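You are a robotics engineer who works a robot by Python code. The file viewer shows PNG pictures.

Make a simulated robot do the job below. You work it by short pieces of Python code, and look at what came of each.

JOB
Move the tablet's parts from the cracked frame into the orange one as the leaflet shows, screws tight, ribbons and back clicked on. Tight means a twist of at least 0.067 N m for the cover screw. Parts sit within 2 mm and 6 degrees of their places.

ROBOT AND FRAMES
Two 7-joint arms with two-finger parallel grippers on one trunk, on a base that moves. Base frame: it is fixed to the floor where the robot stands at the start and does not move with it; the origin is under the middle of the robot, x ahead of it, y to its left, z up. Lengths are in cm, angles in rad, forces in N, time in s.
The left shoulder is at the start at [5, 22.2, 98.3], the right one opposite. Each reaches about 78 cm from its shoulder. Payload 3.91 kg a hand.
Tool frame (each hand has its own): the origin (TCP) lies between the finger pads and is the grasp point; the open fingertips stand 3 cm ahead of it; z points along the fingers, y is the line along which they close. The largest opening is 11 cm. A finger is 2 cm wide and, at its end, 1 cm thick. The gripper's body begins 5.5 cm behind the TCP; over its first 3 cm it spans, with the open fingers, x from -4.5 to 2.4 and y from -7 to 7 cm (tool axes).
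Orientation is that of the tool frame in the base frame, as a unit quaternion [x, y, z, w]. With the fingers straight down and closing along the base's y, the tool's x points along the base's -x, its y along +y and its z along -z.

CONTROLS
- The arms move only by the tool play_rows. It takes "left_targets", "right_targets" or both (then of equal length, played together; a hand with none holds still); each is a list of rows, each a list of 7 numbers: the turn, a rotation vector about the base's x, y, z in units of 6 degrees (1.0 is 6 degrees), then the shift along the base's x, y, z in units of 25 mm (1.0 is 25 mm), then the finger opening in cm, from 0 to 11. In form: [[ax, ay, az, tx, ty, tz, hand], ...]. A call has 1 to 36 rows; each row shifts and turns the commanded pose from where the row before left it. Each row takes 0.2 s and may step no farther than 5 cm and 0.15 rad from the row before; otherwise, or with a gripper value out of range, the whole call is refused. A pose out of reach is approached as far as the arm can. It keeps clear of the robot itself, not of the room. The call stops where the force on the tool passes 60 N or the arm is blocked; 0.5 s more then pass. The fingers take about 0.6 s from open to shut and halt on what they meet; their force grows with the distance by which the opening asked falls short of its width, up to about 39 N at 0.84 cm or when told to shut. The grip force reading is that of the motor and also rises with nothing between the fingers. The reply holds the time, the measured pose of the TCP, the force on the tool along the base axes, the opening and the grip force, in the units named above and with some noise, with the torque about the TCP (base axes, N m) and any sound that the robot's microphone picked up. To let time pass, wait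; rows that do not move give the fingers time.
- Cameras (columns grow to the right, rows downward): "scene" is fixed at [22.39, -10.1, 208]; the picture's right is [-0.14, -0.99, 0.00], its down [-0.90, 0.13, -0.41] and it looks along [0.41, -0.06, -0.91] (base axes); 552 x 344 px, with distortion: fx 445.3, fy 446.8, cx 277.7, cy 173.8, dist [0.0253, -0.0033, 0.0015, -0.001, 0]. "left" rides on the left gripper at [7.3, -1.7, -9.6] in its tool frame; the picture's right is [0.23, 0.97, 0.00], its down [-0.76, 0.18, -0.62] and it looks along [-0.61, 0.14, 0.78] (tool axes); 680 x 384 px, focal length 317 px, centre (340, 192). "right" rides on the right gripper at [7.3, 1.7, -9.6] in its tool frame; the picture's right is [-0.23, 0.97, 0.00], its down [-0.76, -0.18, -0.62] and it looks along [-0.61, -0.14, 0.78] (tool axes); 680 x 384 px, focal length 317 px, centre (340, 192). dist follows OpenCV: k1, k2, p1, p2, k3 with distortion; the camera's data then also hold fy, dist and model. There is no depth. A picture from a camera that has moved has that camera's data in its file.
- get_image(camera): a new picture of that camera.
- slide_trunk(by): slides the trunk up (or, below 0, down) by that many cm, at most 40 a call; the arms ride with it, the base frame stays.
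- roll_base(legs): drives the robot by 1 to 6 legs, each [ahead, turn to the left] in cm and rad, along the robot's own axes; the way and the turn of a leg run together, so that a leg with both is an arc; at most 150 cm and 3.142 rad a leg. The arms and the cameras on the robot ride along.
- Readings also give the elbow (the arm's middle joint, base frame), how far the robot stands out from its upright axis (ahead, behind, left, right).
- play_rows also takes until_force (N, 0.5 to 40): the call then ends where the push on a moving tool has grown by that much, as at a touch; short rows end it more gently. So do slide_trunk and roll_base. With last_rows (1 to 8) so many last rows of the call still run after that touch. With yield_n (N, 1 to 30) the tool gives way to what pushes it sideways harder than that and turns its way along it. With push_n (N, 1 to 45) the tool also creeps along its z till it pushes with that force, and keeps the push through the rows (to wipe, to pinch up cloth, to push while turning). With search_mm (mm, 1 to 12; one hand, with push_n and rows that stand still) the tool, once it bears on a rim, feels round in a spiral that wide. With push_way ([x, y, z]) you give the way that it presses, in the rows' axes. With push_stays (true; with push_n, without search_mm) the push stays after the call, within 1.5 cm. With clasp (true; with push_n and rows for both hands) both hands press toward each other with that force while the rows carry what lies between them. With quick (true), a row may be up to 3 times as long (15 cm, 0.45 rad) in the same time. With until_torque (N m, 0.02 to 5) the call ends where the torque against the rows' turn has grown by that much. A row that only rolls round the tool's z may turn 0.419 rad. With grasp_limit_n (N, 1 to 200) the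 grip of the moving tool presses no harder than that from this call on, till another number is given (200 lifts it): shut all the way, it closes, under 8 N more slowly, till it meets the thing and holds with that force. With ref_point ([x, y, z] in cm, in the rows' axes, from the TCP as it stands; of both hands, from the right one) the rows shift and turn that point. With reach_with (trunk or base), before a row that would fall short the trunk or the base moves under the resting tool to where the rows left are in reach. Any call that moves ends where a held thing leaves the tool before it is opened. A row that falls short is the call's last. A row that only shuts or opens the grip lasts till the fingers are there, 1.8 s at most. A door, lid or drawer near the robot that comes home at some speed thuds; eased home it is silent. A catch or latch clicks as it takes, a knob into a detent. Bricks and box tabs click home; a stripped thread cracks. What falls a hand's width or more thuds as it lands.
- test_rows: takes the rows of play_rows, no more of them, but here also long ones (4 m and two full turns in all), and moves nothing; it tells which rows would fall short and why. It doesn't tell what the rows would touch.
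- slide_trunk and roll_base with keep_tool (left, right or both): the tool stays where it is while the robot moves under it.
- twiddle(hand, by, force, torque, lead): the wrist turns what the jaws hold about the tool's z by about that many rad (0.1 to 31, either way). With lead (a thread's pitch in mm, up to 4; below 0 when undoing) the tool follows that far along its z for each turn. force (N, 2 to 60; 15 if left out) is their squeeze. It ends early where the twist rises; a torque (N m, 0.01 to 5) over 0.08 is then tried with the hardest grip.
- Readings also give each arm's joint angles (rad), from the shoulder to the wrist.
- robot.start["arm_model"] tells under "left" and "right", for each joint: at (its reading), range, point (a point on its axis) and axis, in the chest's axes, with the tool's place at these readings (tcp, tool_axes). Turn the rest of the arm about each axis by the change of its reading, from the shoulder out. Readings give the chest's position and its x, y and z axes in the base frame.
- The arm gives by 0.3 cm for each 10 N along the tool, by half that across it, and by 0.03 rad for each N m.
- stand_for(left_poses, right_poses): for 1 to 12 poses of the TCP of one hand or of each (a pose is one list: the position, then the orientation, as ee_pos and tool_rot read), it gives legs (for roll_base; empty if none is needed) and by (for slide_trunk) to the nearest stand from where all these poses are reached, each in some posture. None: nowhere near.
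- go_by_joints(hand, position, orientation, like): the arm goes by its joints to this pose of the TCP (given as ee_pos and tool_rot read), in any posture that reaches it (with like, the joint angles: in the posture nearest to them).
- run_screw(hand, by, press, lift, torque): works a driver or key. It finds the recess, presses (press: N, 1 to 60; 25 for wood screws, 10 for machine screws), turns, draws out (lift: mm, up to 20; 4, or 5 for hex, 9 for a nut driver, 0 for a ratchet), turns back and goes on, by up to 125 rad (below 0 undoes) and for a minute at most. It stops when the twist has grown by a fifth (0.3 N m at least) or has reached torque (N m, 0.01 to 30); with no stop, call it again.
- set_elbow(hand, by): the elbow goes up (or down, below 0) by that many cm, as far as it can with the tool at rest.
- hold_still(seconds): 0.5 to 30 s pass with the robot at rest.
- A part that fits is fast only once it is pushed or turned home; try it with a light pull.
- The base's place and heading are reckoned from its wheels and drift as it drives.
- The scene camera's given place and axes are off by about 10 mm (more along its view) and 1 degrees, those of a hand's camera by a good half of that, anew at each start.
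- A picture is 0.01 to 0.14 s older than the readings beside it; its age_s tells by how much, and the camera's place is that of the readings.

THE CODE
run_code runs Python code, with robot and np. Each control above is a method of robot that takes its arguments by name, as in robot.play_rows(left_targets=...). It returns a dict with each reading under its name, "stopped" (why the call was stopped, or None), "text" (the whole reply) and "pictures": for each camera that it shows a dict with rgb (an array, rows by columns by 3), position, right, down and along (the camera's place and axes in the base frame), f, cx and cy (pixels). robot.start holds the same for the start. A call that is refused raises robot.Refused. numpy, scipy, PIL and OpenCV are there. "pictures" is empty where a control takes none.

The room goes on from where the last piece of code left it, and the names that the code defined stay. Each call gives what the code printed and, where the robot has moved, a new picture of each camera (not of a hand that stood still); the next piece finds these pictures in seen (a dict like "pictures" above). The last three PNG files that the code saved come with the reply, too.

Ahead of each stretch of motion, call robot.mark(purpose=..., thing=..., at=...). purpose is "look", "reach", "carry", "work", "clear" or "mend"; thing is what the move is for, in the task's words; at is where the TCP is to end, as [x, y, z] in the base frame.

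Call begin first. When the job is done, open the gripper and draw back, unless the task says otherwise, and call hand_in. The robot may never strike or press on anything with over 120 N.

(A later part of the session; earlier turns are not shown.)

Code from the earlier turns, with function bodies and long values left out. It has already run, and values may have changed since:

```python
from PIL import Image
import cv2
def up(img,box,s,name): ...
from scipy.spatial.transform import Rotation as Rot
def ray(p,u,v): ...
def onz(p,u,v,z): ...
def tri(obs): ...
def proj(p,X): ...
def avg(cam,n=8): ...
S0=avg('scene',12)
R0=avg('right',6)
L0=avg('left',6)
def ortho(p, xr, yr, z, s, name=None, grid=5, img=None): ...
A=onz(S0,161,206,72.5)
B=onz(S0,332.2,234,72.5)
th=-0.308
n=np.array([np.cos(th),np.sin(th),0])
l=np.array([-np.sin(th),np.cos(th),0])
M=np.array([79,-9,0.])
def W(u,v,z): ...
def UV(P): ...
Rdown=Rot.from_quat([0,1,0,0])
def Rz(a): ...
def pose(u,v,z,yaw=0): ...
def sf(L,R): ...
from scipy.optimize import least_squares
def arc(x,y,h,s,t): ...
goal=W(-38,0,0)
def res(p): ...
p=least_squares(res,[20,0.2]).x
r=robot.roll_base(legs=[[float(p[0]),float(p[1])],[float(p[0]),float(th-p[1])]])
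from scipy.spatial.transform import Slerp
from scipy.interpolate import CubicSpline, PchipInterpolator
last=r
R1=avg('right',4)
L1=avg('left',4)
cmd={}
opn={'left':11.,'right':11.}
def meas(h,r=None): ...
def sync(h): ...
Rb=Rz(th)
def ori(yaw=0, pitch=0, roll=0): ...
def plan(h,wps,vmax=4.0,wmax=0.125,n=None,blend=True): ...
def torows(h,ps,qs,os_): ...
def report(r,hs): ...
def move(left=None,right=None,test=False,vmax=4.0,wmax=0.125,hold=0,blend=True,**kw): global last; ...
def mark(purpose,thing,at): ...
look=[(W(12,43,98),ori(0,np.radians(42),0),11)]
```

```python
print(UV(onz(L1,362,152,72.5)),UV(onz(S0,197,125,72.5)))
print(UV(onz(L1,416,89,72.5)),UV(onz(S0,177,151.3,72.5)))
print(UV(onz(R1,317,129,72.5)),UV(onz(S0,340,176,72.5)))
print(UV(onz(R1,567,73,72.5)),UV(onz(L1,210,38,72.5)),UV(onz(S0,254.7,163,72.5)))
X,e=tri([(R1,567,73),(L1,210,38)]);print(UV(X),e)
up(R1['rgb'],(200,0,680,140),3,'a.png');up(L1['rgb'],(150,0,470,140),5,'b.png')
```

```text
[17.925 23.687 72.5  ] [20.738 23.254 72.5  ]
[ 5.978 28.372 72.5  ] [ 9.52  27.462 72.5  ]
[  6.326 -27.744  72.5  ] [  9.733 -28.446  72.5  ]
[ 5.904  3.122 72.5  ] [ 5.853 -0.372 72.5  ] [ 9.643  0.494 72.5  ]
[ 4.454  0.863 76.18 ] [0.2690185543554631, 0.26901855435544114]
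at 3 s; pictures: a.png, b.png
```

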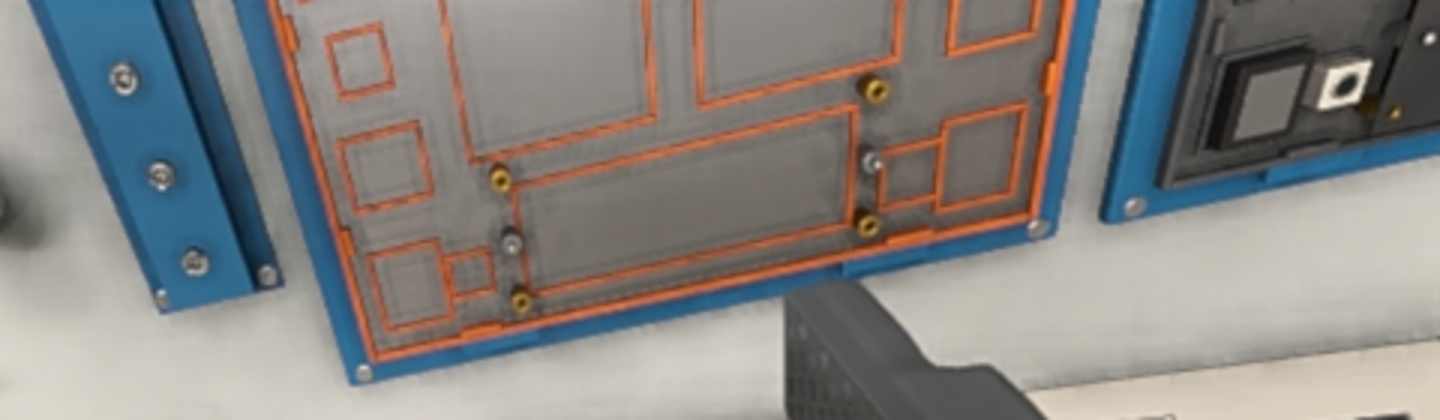

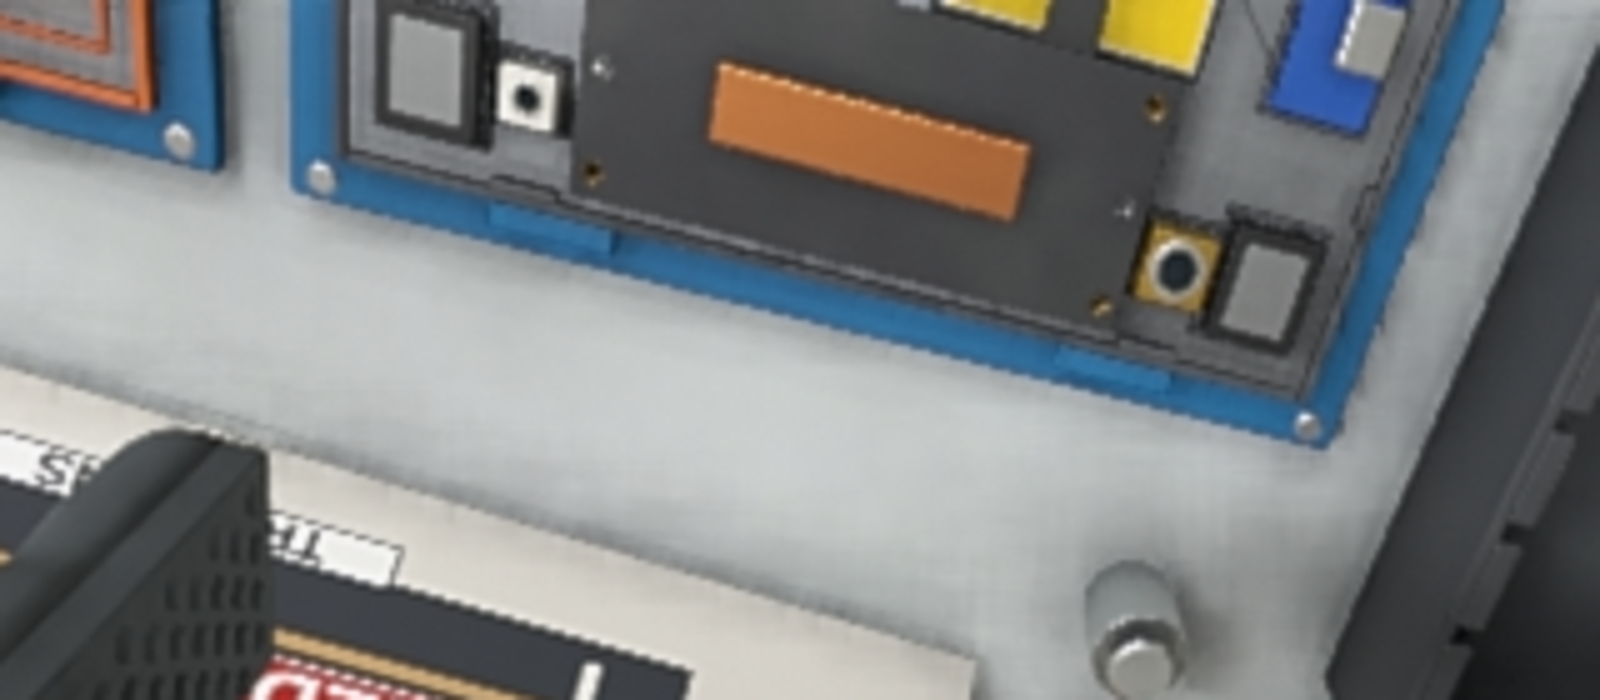

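```python
look=[(W(7.5,43,100),ori(0,np.radians(42),0),11)]
mark('look','leaflet',look[0][0])
move(left=look)
L2=avg('left',6)
im=Image.fromarray(L2['rgb'][::-1,::-1]).resize((680*2,384*2),Image.BICUBIC);im.save('a.png')
```

```text
t=5.6 stop=None
 left uvz=[  7.332  43.122 100.11 ] err=[-0.168  0.122  0.11 ] rerr=[ 0.005 -0.001 -0.   ] F=[ 0.9  0.1 -0.3] T=[ 0.   -0.01  0.02] op=11.02 g=0.0 j=[ 2.15  1.48 -1.64  1.87 -1.65  1.36 -2.75]
  >> left joints allow a turn about the tool's z of: [0.175, -5.76]
at 6 s; pictures: scene, left, a.png
```

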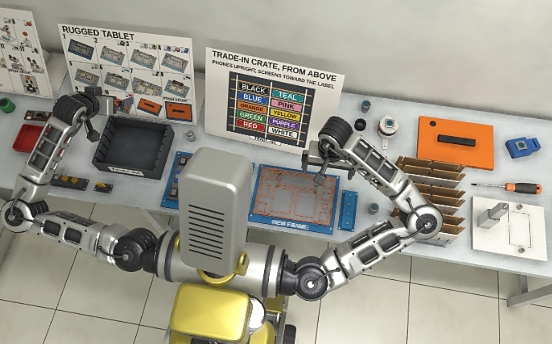

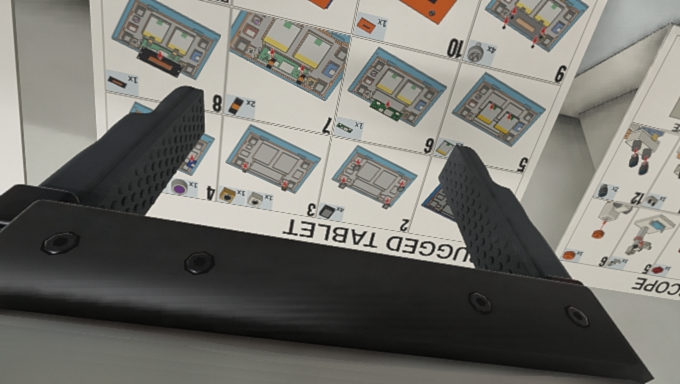

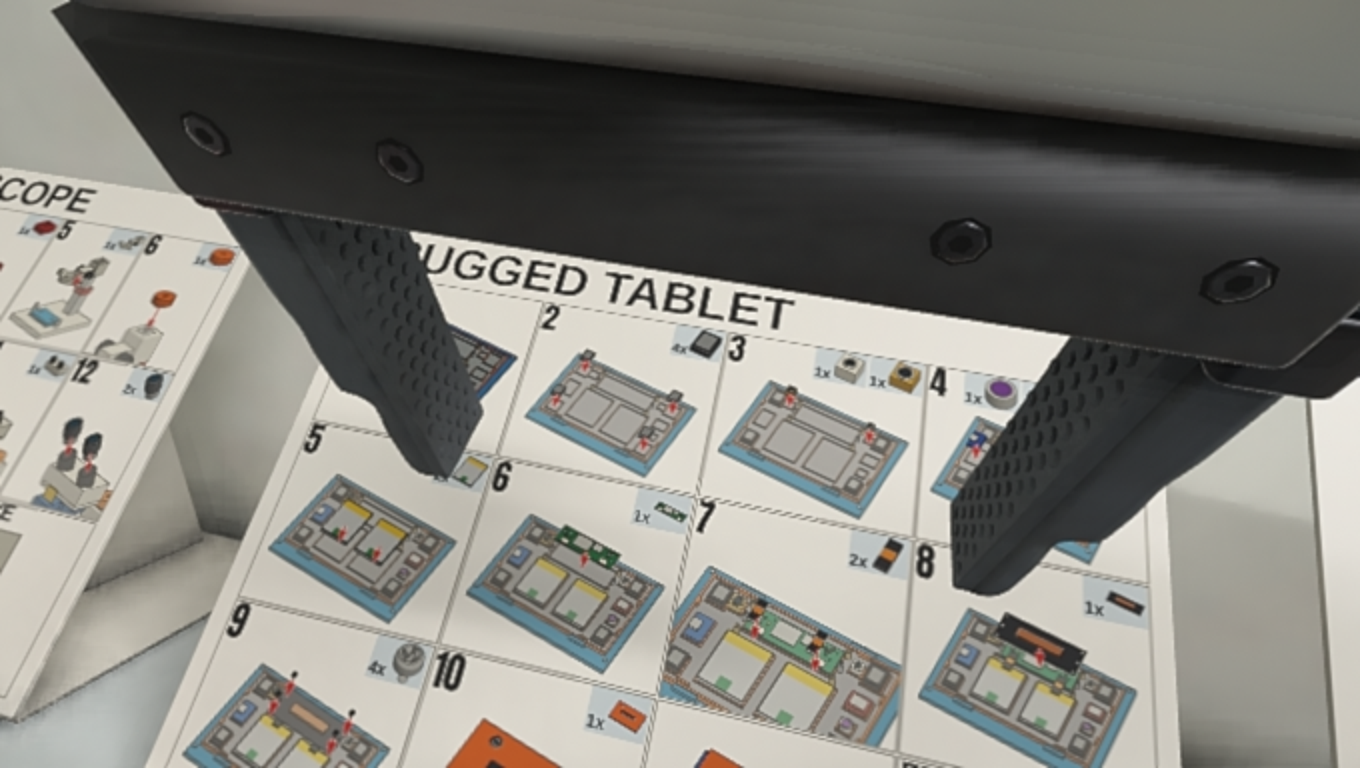

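```python
f=L2['rgb'][::-1,::-1].copy()
up(f,(320,240,470,384),8,'a.png')
up(f,(80,290,240,384),8,'b.png')
up(f,(225,150,590,384),4,'c.png')
```

```text
at 6 s; pictures: a.png, b.png, c.png
```

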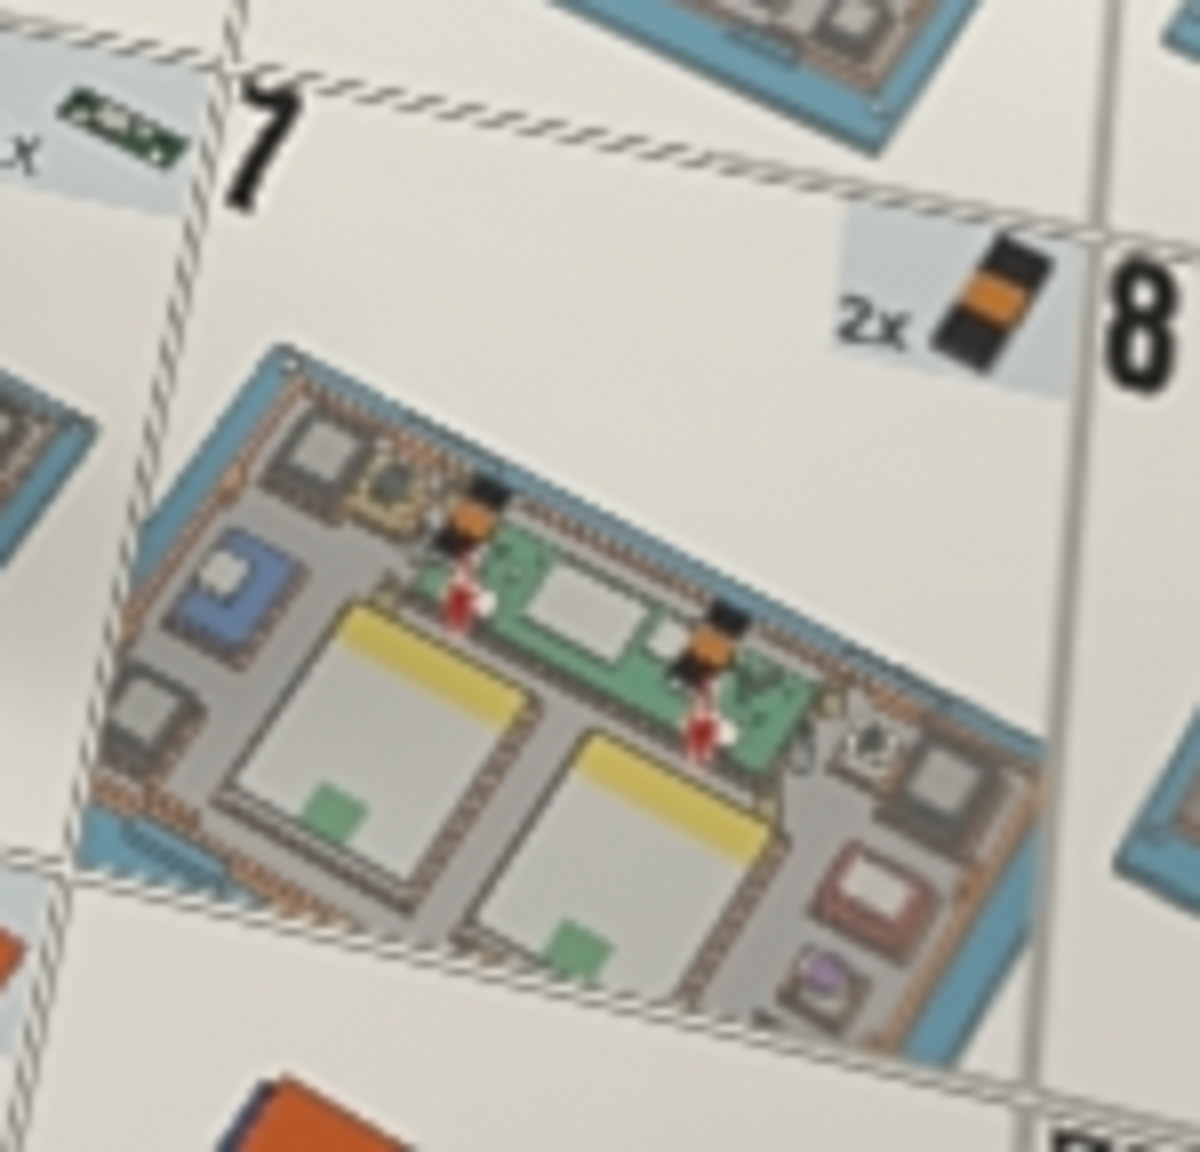

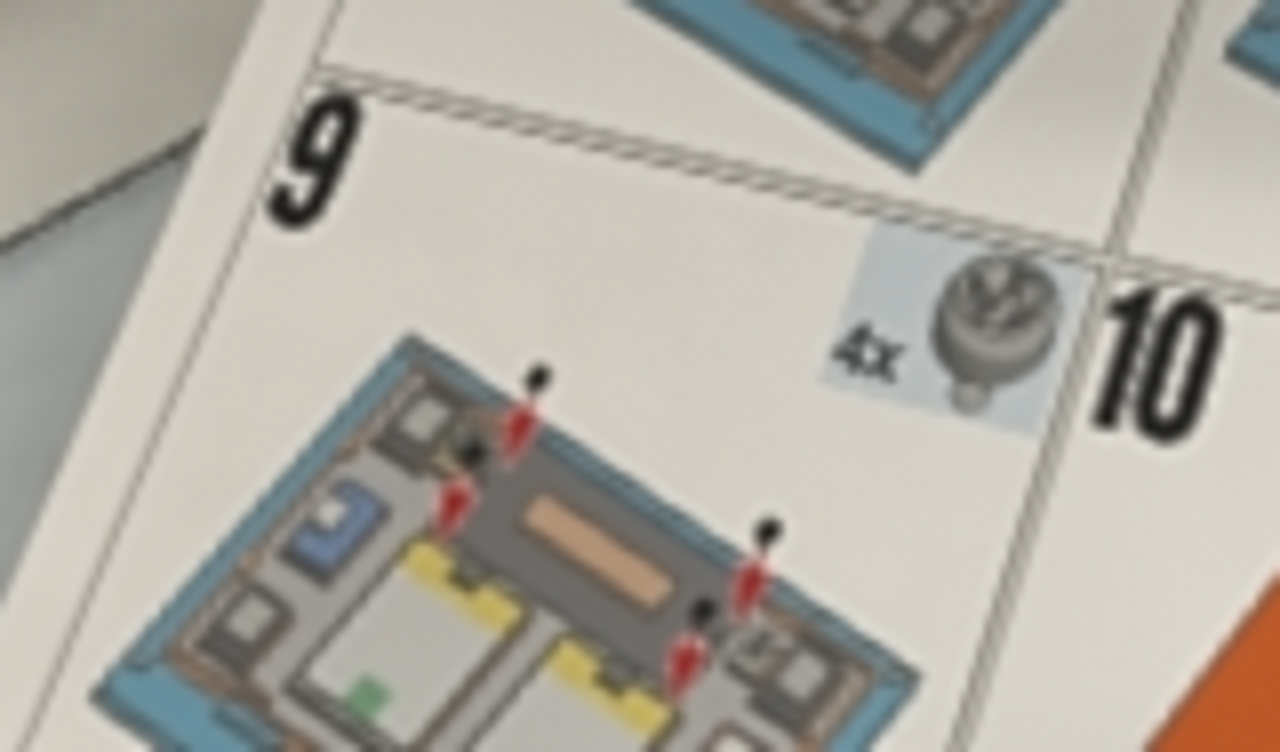

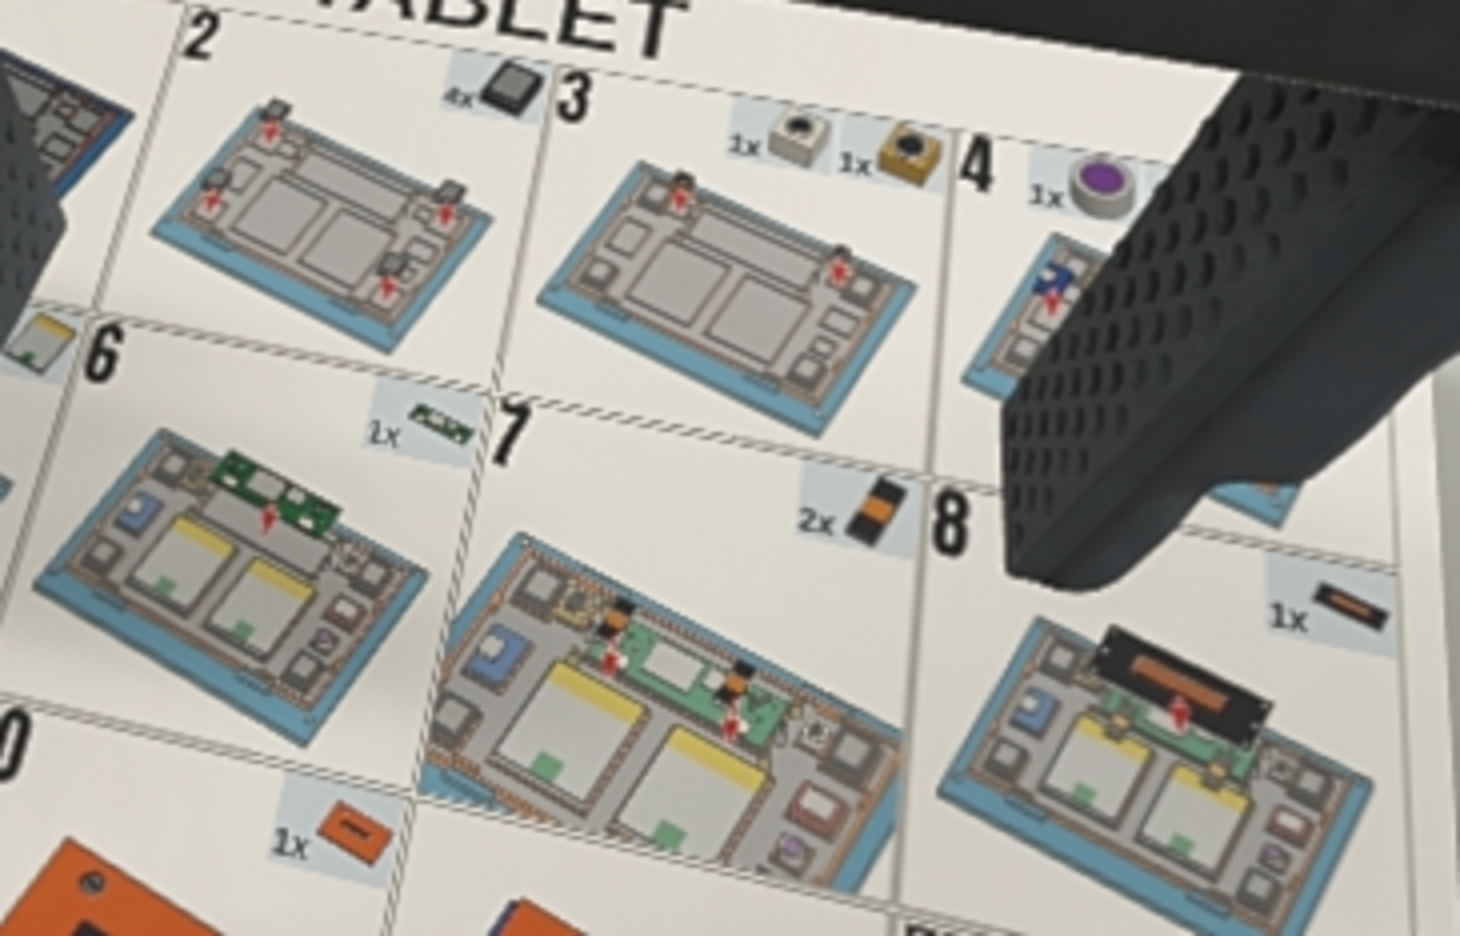

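```python
wl=[(W(-9,16,89),ori(),11)];wr=[(W(-9,-16,89),ori(),11)]
mark('reach','speakers in the cracked frame',wl[0][0])
move(left=wl,right=wr)
PIC={'R1':R1,'L1':L1,'L2':L2}
def snap(h,name,n=6):
    p=avg(h,n);p['hand']=h;p['tcp']=meas(h);p['cmd']=cmd[h];p['open']=last[h+'_opening'];PIC[name]=p;return p
snap('left','L3');snap('right','R3')
up(PIC['L3']['rgb'],(100,0,600,270),3,'a.png');up(PIC['R3']['rgb'],(80,0,580,270),3,'b.png')
```

```text
t=8.0 stop=None
 left uvz=[-9.107 15.929 89.15 ] err=[-0.107 -0.071  0.15 ] rerr=[0.004 0.001 0.007] F=[ 0.2 -0.4  0. ] T=[0.   0.06 0.02] op=11.02 g=0.1 j=[ 2.1   0.86 -1.73  2.32 -1.14  1.53 -1.72]
 right uvz=[ -8.808 -16.15   88.94 ] err=[ 0.192 -0.15  -0.06 ] rerr=[0.002 0.    0.003] F=[-1.1 -0.1  0.3] T=[-0.01  0.03 -0.02] op=10.99 g=0.1 j=[ 1.94  0.92 -1.56  2.33 -1.2   1.63 -1.72]
  >> left joints allow a turn about the tool's z of: [1.396, -5.061]
  >> right joints allow a turn about the tool's z of: [5.061, -1.396]
at 8 s; pictures: scene, right, left, a.png, b.png
```

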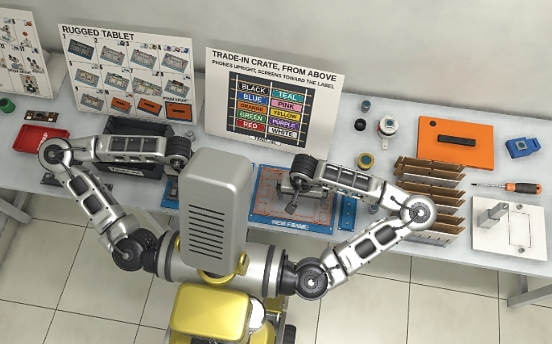

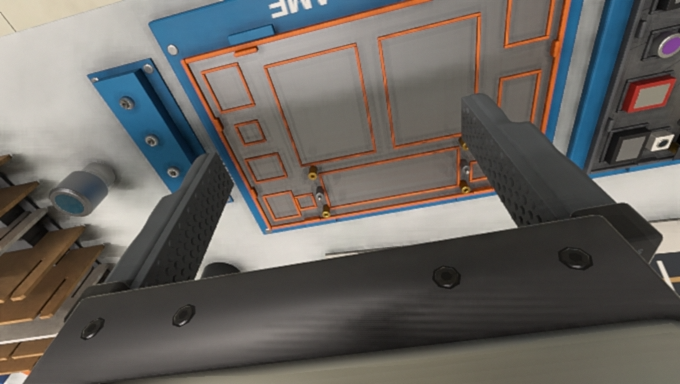

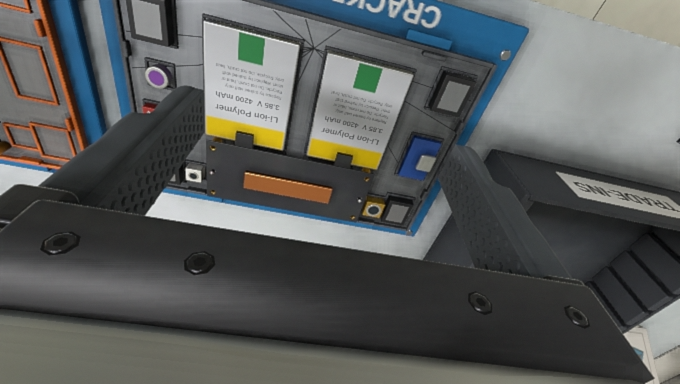

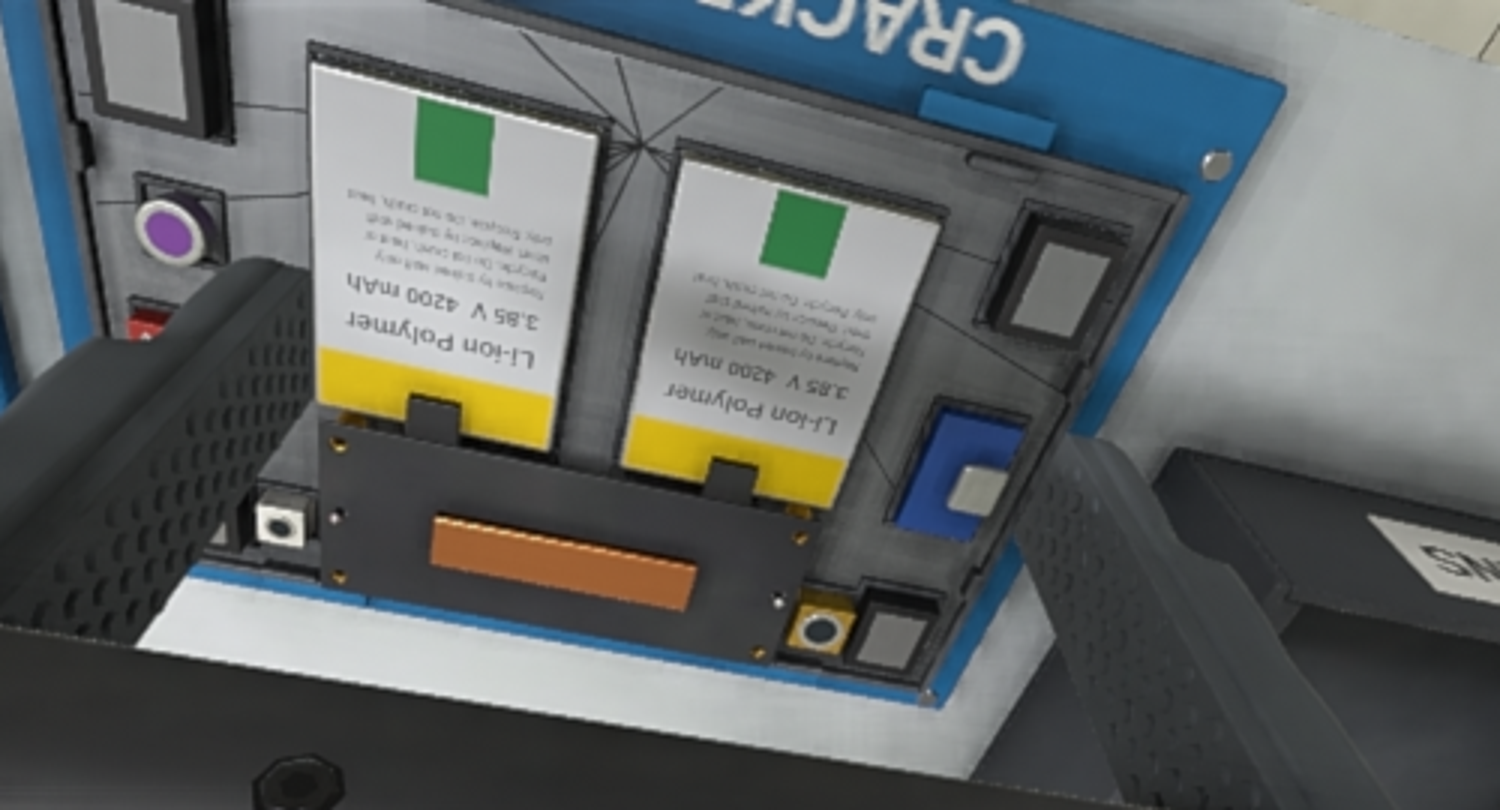

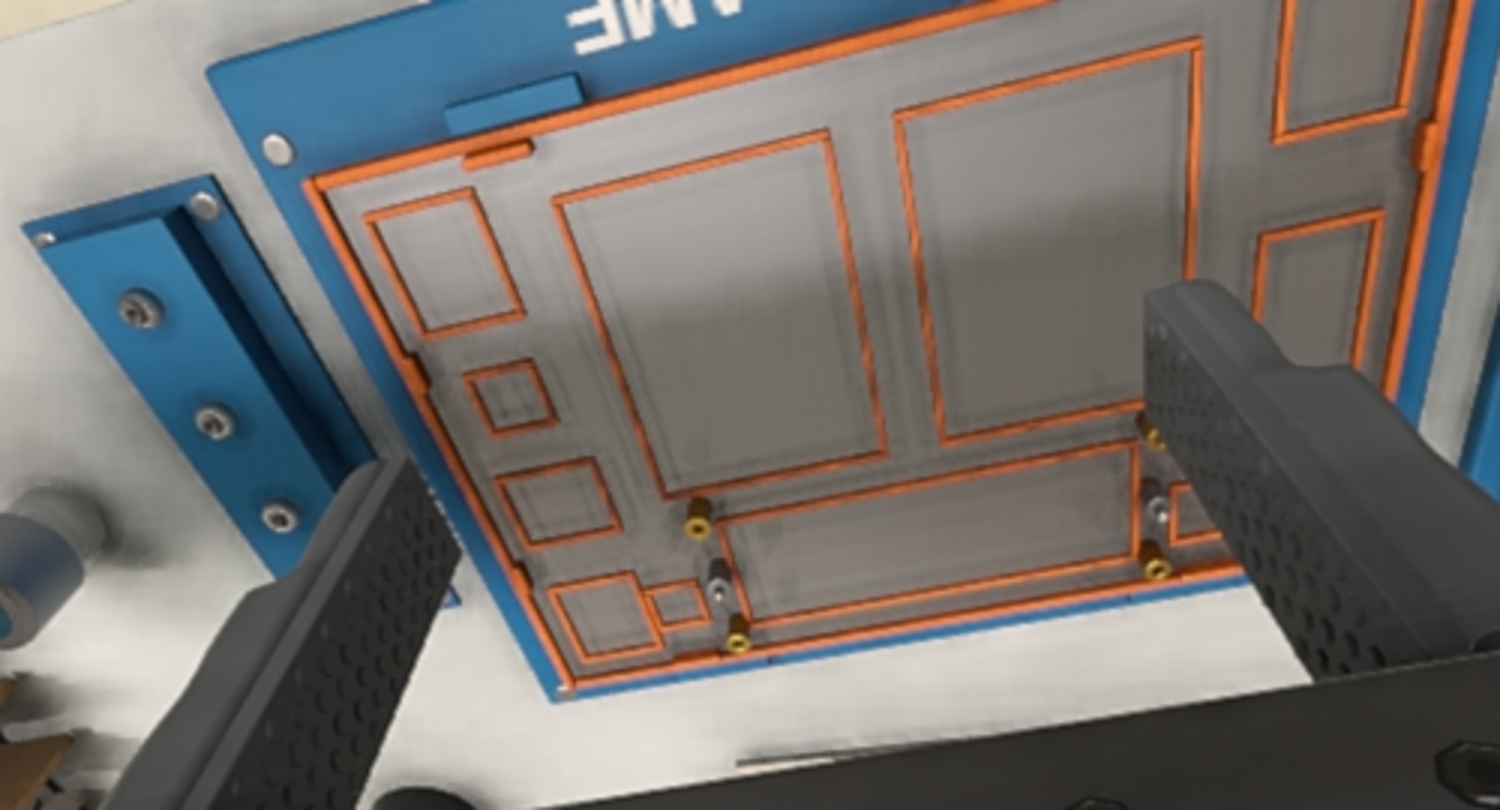

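```python
def Wn(U): U=np.atleast_2d(U); return M+U[:,:1]*n+U[:,1:2]*l+U[:,2:3]*np.array([0,0,1.])
def rect(p,ur,vr,z,s,name=None,grid=1,img=None,lab=True):
    us=ur[1]-(np.arange(int(round((ur[1]-ur[0])*s))))/s; vs=vr[1]-(np.arange(int(round((vr[1]-vr[0])*s))))/s
    U,V=np.meshgrid(us,vs,indexing='ij')
    uv=proj(p,Wn(np.c_[U.ravel(),V.ravel(),np.full(U.size,z)])).reshape(U.shape+(2,)).astype(np.float32)
    im=cv2.remap(p['rgb'] if img is None else img,uv[...,0],uv[...,1],cv2.INTER_CUBIC)
    if grid:
        for x in np.arange(np.ceil(ur[0]/grid)*grid,ur[1],grid):
            r=int(round((ur[1]-x)*s));cv2.putText(im,'%g'%round(x,2),(2,r+4),0,.4,(255,0,0),1)
            for y in np.arange(np.ceil(vr[0]/grid)*grid,vr[1],grid):
                c=int(round((vr[1]-y)*s)); cv2.drawMarker(im,(c,r),(0,255,255),cv2.MARKER_CROSS,3,1)
        for y in np.arange(np.ceil(vr[0]/grid)*grid,vr[1],grid):
            c=int(round((vr[1]-y)*s));cv2.putText(im,'%g'%round(y,2),(c-10,12),0,.4,(255,0,0),1)
    if name: Image.fromarray(im).save(name)
    return im
L3=PIC['L3'];R3=PIC['R3']
def T(*o): X,e=tri(list(o)); print(UV(X),np.round(e,2))
T((R1,200+500/3,178/3),(R3,80+698/3,524/3))
T((R1,200+521/3,301/3),(R3,80+738/3,641/3))
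T((R1,200+868/3,226/3),(R3,80+1158/3,567/3))
T((R1,200+364/3,373/3),(R3,80+563/3,693/3))
T((L1,150+1308/5,425/5),(L3,100+927/3,697/3))
T((L1,150+1176/5,267/5),(L3,100+821/3,630/3))
T((L1,150+527/5,97/5),(L3,100+280/3,527/3))
T((R1,200+1344/3,88/3),(L3,100+280/3,527/3),(R3,662,143))
p,q=meas('left');print(q.inv().apply(L3['position']-p),q.inv().apply(L3['along']),q.inv().apply(L3['right']))
p,q=meas('right');print(q.inv().apply(R3['position']-p),q.inv().apply(R3['along']),q.inv().apply(R3['right']))
rect(R3,(-16,6),(-34,2),76,42,'a.png');rect(L3,(-16,6),(-4,32),76.3,42,'b.png');
```

```text
[ -2.588 -19.825  78.192] [0.06 0.06]
[  1.699 -19.829  78.189] [0.04 0.04]
[ 1.79  -7.908 77.989] [0.03 0.03]
[  3.707 -26.208  76.99 ] [0.03 0.03]
[ 4.352 26.274 76.613] [0.01 0.01]
[ 1.117 21.438 78.028] [0. 0.]
[ 1.058  6.2   77.871] [0.07 0.07]
[ 0.683  6.229 78.06 ] [0.03 0.16 0.13]
[ 7.209 -1.685 -9.682] [-0.607  0.14   0.782] [0.226 0.974 0.001]
[ 7.419  1.76  -9.664] [-0.608 -0.142  0.781] [-0.225  0.974  0.002]
at 8 s; pictures: a.png, b.png
```

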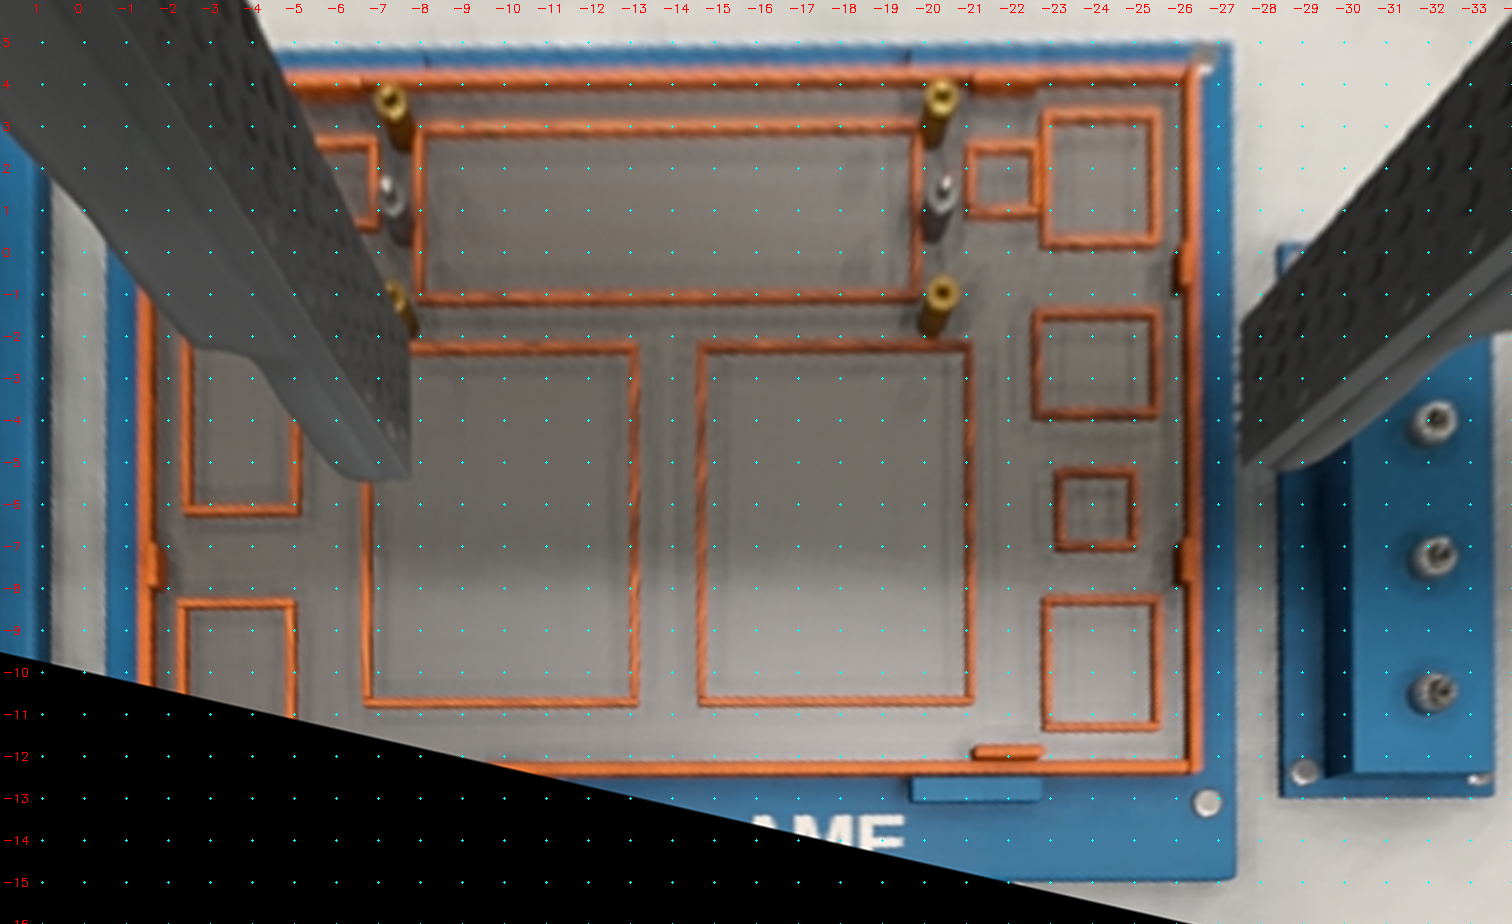

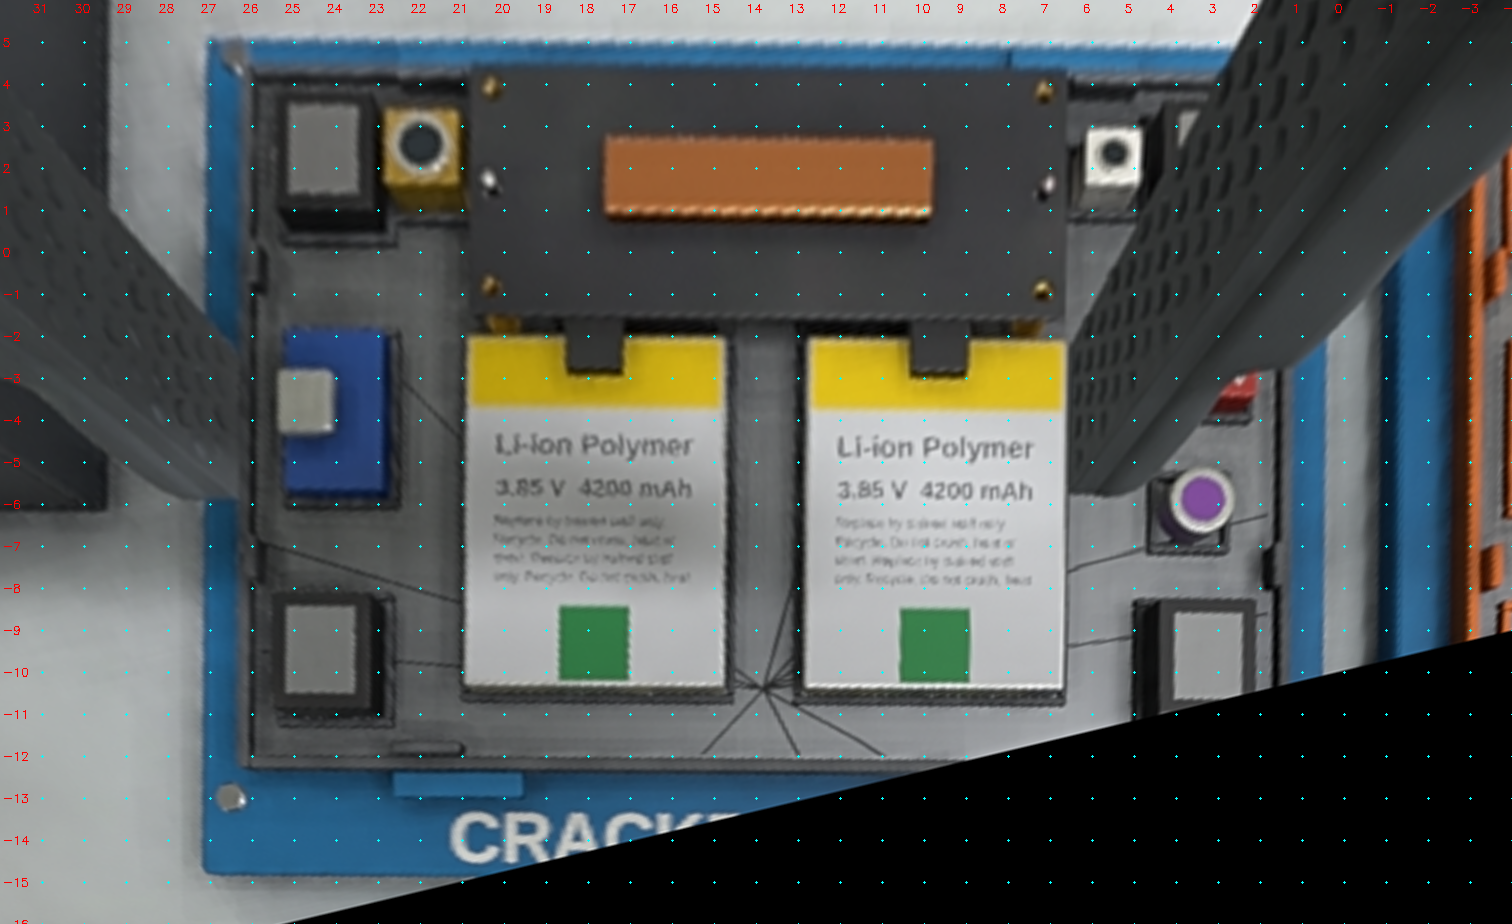

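```python
r=robot.hold_still(seconds=0.5);print(UV(r['left_ee_pos']),UV(r['right_ee_pos']))
for h in ['left','right']:
    p=robot.get_image(camera=h)['pictures'][h];o=PIC[h[0].upper()+'3']
    print(UV(p['position']),UV(o['position']),p['along'].round(4).tolist(),o['along'].round(4).tolist(),p['right'].round(4).tolist(),o['right'].round(4).tolist(), np.abs(p['rgb'].astype(float)-o['rgb']).mean())
def crop(img,c,half,s,gamma=1.0,step=10):
    x0,y0=int(c[0]-half[0]),int(c[1]-half[1]);w,h=2*half[0],2*half[1]
    Mx=np.array([[s,0,-x0*s],[0,s,-y0*s]],float)
    im=cv2.warpAffine(img,Mx,(w*s,h*s),flags=cv2.INTER_CUBIC)
    if gamma!=1: im=(255*(im/255.)**gamma).astype(np.uint8)
    for x in range((x0//step+1)*step,x0+w,step):
        cv2.putText(im,str(x),((x-x0)*s-12,10),0,.4,(255,0,0),1)
        for y in range((y0//step+1)*step,y0+h,step): cv2.drawMarker(im,((x-x0)*s,(y-y0)*s),(0,255,255),cv2.MARKER_CROSS,3,1)
    for y in range((y0//step+1)*step,y0+h,step): cv2.putText(im,str(y),(0,(y-y0)*s+4),0,.4,(255,0,0),1)
    return im
def sv(im,name): Image.fromarray(im).save(name)
sv(np.vstack([np.hstack([crop(L0['rgb'],(190,115),(45,35),8,.6),crop(L0['rgb'],(465,170),(45,35),8,.6)]),np.hstack([crop(R0['rgb'],(215,175),(45,35),8,.6),crop(R0['rgb'],(485,120),(45,35),8,.6)])]),'a.png')
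```

```text
[-9.078 15.969 89.16 ] [ -8.818 -16.153  88.93 ]
[-16.178  14.141  98.86 ] [-16.298  14.155  98.83 ] [0.6217, -0.0446, -0.782] [0.6222, -0.0431, -0.7817] [0.0726, 0.9974, 0.0008] [0.073, 0.9973, 0.0031] 6.926803768382353
[-16.236 -14.442  98.61 ] [-16.23  -14.429  98.61 ] [0.5369, -0.3165, -0.782] [0.5369, -0.3169, -0.7818] [0.5076, 0.8616, -0.0002] [0.5077, 0.8615, -0.0006] 4.966029667075164
at 9 s; pictures: scene, a.png
```

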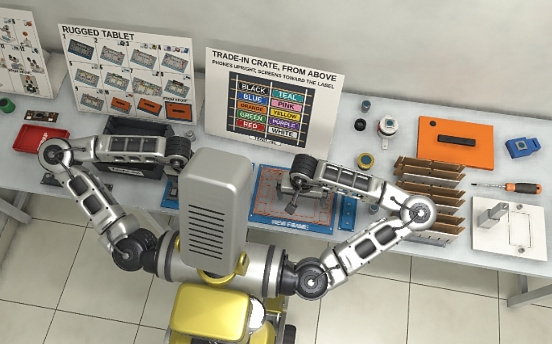

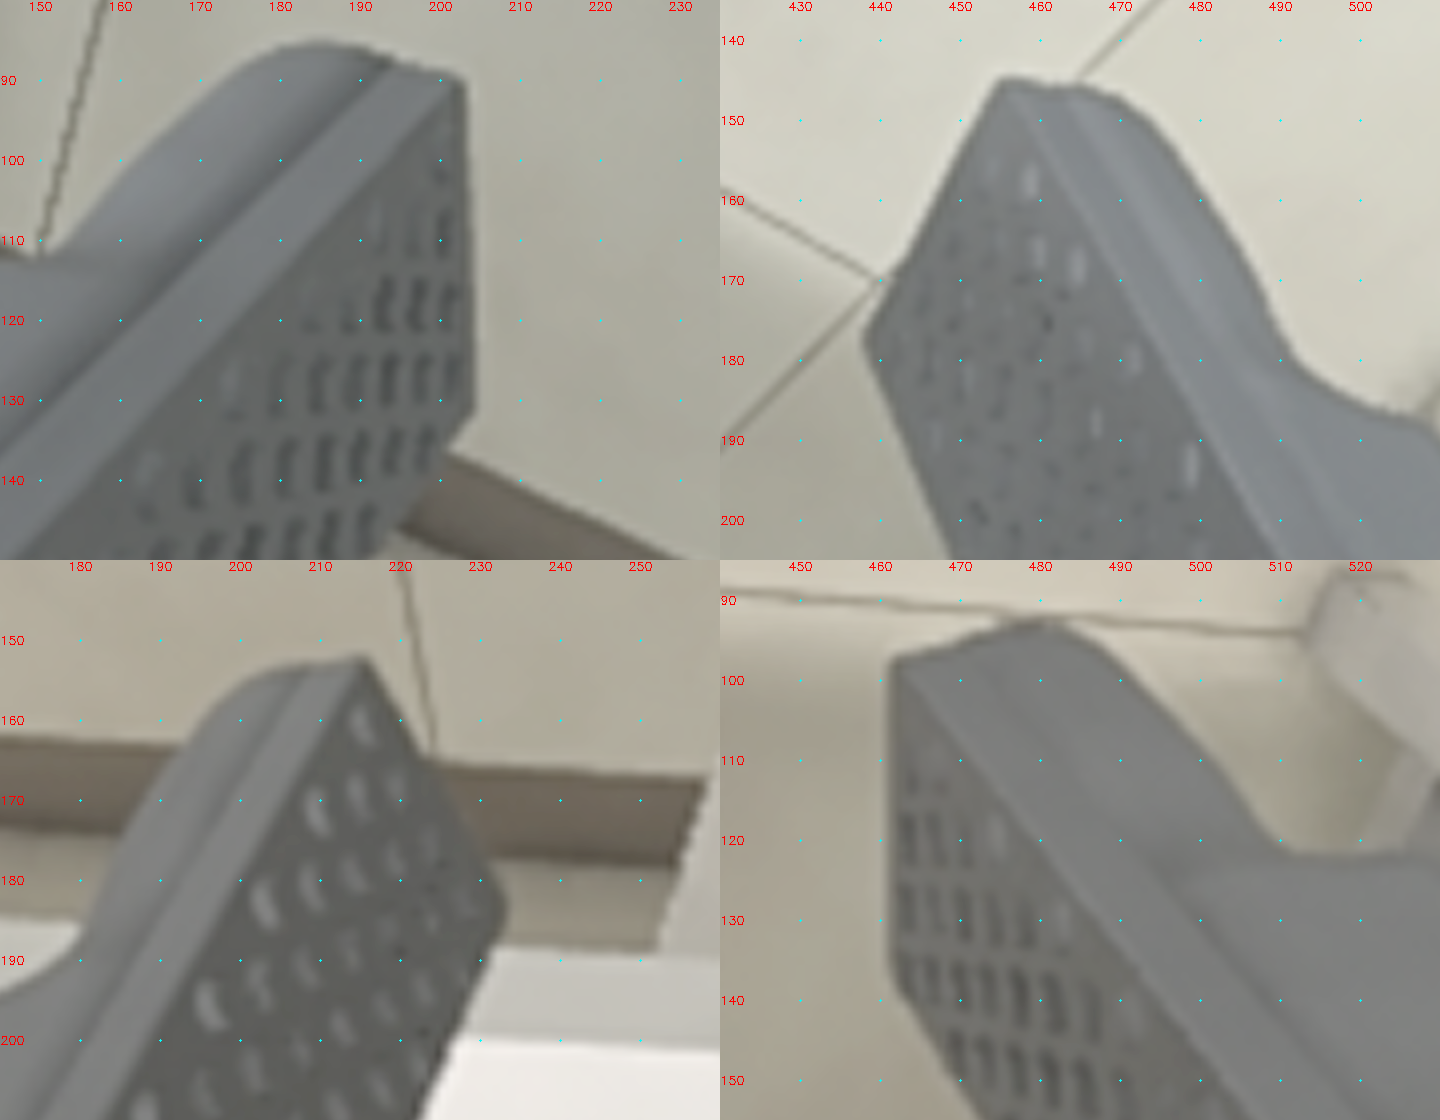

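```python
F=316.6;CX,CY=339.5,191.5
def nominal(h):
    s=-1 if h=='left' else 1
    a=np.array([-0.6073,-0.1414*s,0.7819]);r_=np.array([-0.2265*s,0.974,0.]);a/=np.linalg.norm(a);r_-=a*(a@r_);r_/=np.linalg.norm(r_)
    return np.array([7.28,1.7*s,-9.65]),Rot.from_matrix(np.c_[r_,np.cross(a,r_),a])
def pj(c,Rc,X):
    Y=Rc.inv().apply(np.atleast_2d(X)-c);return np.c_[CX+F*Y[:,0]/Y[:,2],CY+F*Y[:,1]/Y[:,2]]
tipobs={'left':np.array([[203.2,89.3],[204.4,131.3],[455.2,144.3],[437.8,177.5]]),'right':np.array([[215.6,151.8],[234,183.7],[461,97.5],[461.2,137]])}
def tips(w=1,o=11.): return np.array([[w,-o/2,3],[-w,-o/2,3],[w,o/2,3],[-w,o/2,3]])
for h in tipobs: print(pj(*nominal(h),tips()),tipobs[h])
a=[crop(L3['rgb'],c,(24,20),7,.5) for c in [(60,243),(199,262),(480,302),(577,316)]]
b=[crop(R3['rgb'],c,(24,20),7,.5) for c in [(92,328),(183,315),(446,276),(575,258)]]
sv(np.vstack([np.hstack(a),np.hstack(b)]),'a.png')
```

```text
[[216.242 100.659]
 [216.674 141.861]
 [459.673 152.148]
 [441.51  185.405]] [[203.2  89.3]
 [204.4 131.3]
 [455.2 144.3]
 [437.8 177.5]]
[[219.327 152.148]
 [237.49  185.405]
 [462.758 100.659]
 [462.326 141.861]] [[215.6 151.8]
 [234.  183.7]
 [461.   97.5]
 [461.2 137. ]]
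at 9 s; pictures: a.png
```

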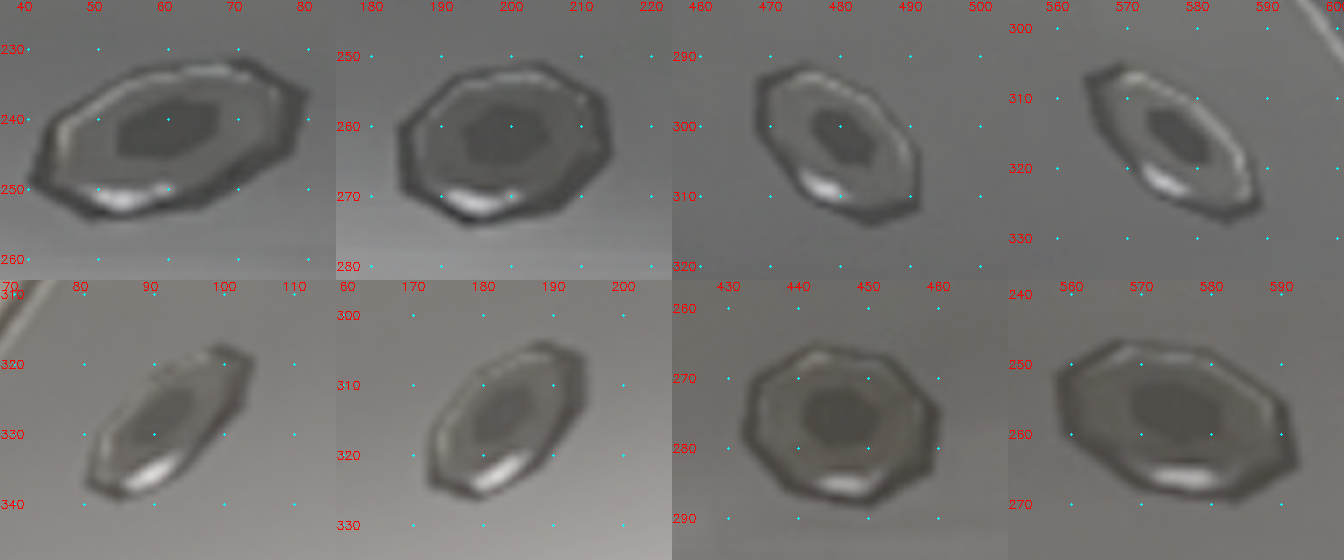

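```python
scrobs={'left':np.array([(60,241.3),(198.9,261.3),(480.3,301.5),(577.5,315.5)]),'right':np.array([(91.3,327.7),(182.5,314.2),(445.7,275.5),(575.0,256.7)])}
PIC['R1']['hand']='right';PIC['L1']['hand']='left'
def toolpose_from_pic(p):
    """tool pose in bench (uvz) coords, from the picture's stated camera pose and the nominal mount"""
    c,Rc=nominal(p['hand'])
    Rw=Rb.inv()*Rot.from_matrix(np.c_[p['right'],p['down'],p['along']])
    Rt=Rw*Rc.inv();t=UV(p['position'])-Rt.apply(c)
    if 'tcp' in p:
        t=0.7*UV(p['tcp'][0])+0.3*t
        Rt=Rot.concatenate([Rt,Rb.inv()*p['tcp'][1]]).mean()
    return t,Rt
def mount(h,x):
    c,Rc=nominal(h);return c+x[:3],Rot.from_rotvec(x[3:6])*Rc
def campose(p,mx,d=np.zeros(6)):
    t,Rt=toolpose_from_pic(p);Rt=Rot.from_rotvec(d[3:])*Rt;t=t+d[:3]
    c,Rc=mount(p['hand'],mx);return t+Rt.apply(c),Rt*Rc
pts={'bRN':[('R1',200+500/3,178/3),('R3',80+698/3,524/3)],
'bRF':[('R1',200+521/3,301/3),('R3',80+738/3,641/3)],
'bLF':[('R1',200+868/3,226/3),('R3',80+1158/3,567/3)],
'fs':[('R1',200+364/3,373/3),('R3',80+563/3,693/3)],
'fs2':[('L1',150+1308/5,425/5),('L3',100+927/3,697/3)],
'gold':[('L1',150+1176/5,267/5),('L3',100+821/3,630/3)],
'white':[('L1',150+527/5,97/5),('L3',100+280/3,527/3),('R1',200+1344/3,88/3),('R3',662.3,143.3)]}
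sv(np.vstack([np.hstack([crop(PIC[k]['rgb'],c,(24,20),7) for k,c in row]) for row in [[('R3',(656,143)),('R3',(655,50)),('L3',(157,77)),('L3',(193,175))],[('R1',(648,29)),('L1',(255,20)),('L1',(185,27)),('R1',(546,76))],[('R1',(578,69)),('L1',(214,35)),('R3',(142,103)),('R1',(241,26))]]]),'a.png')
```

```text
at 9 s; pictures: a.png
```

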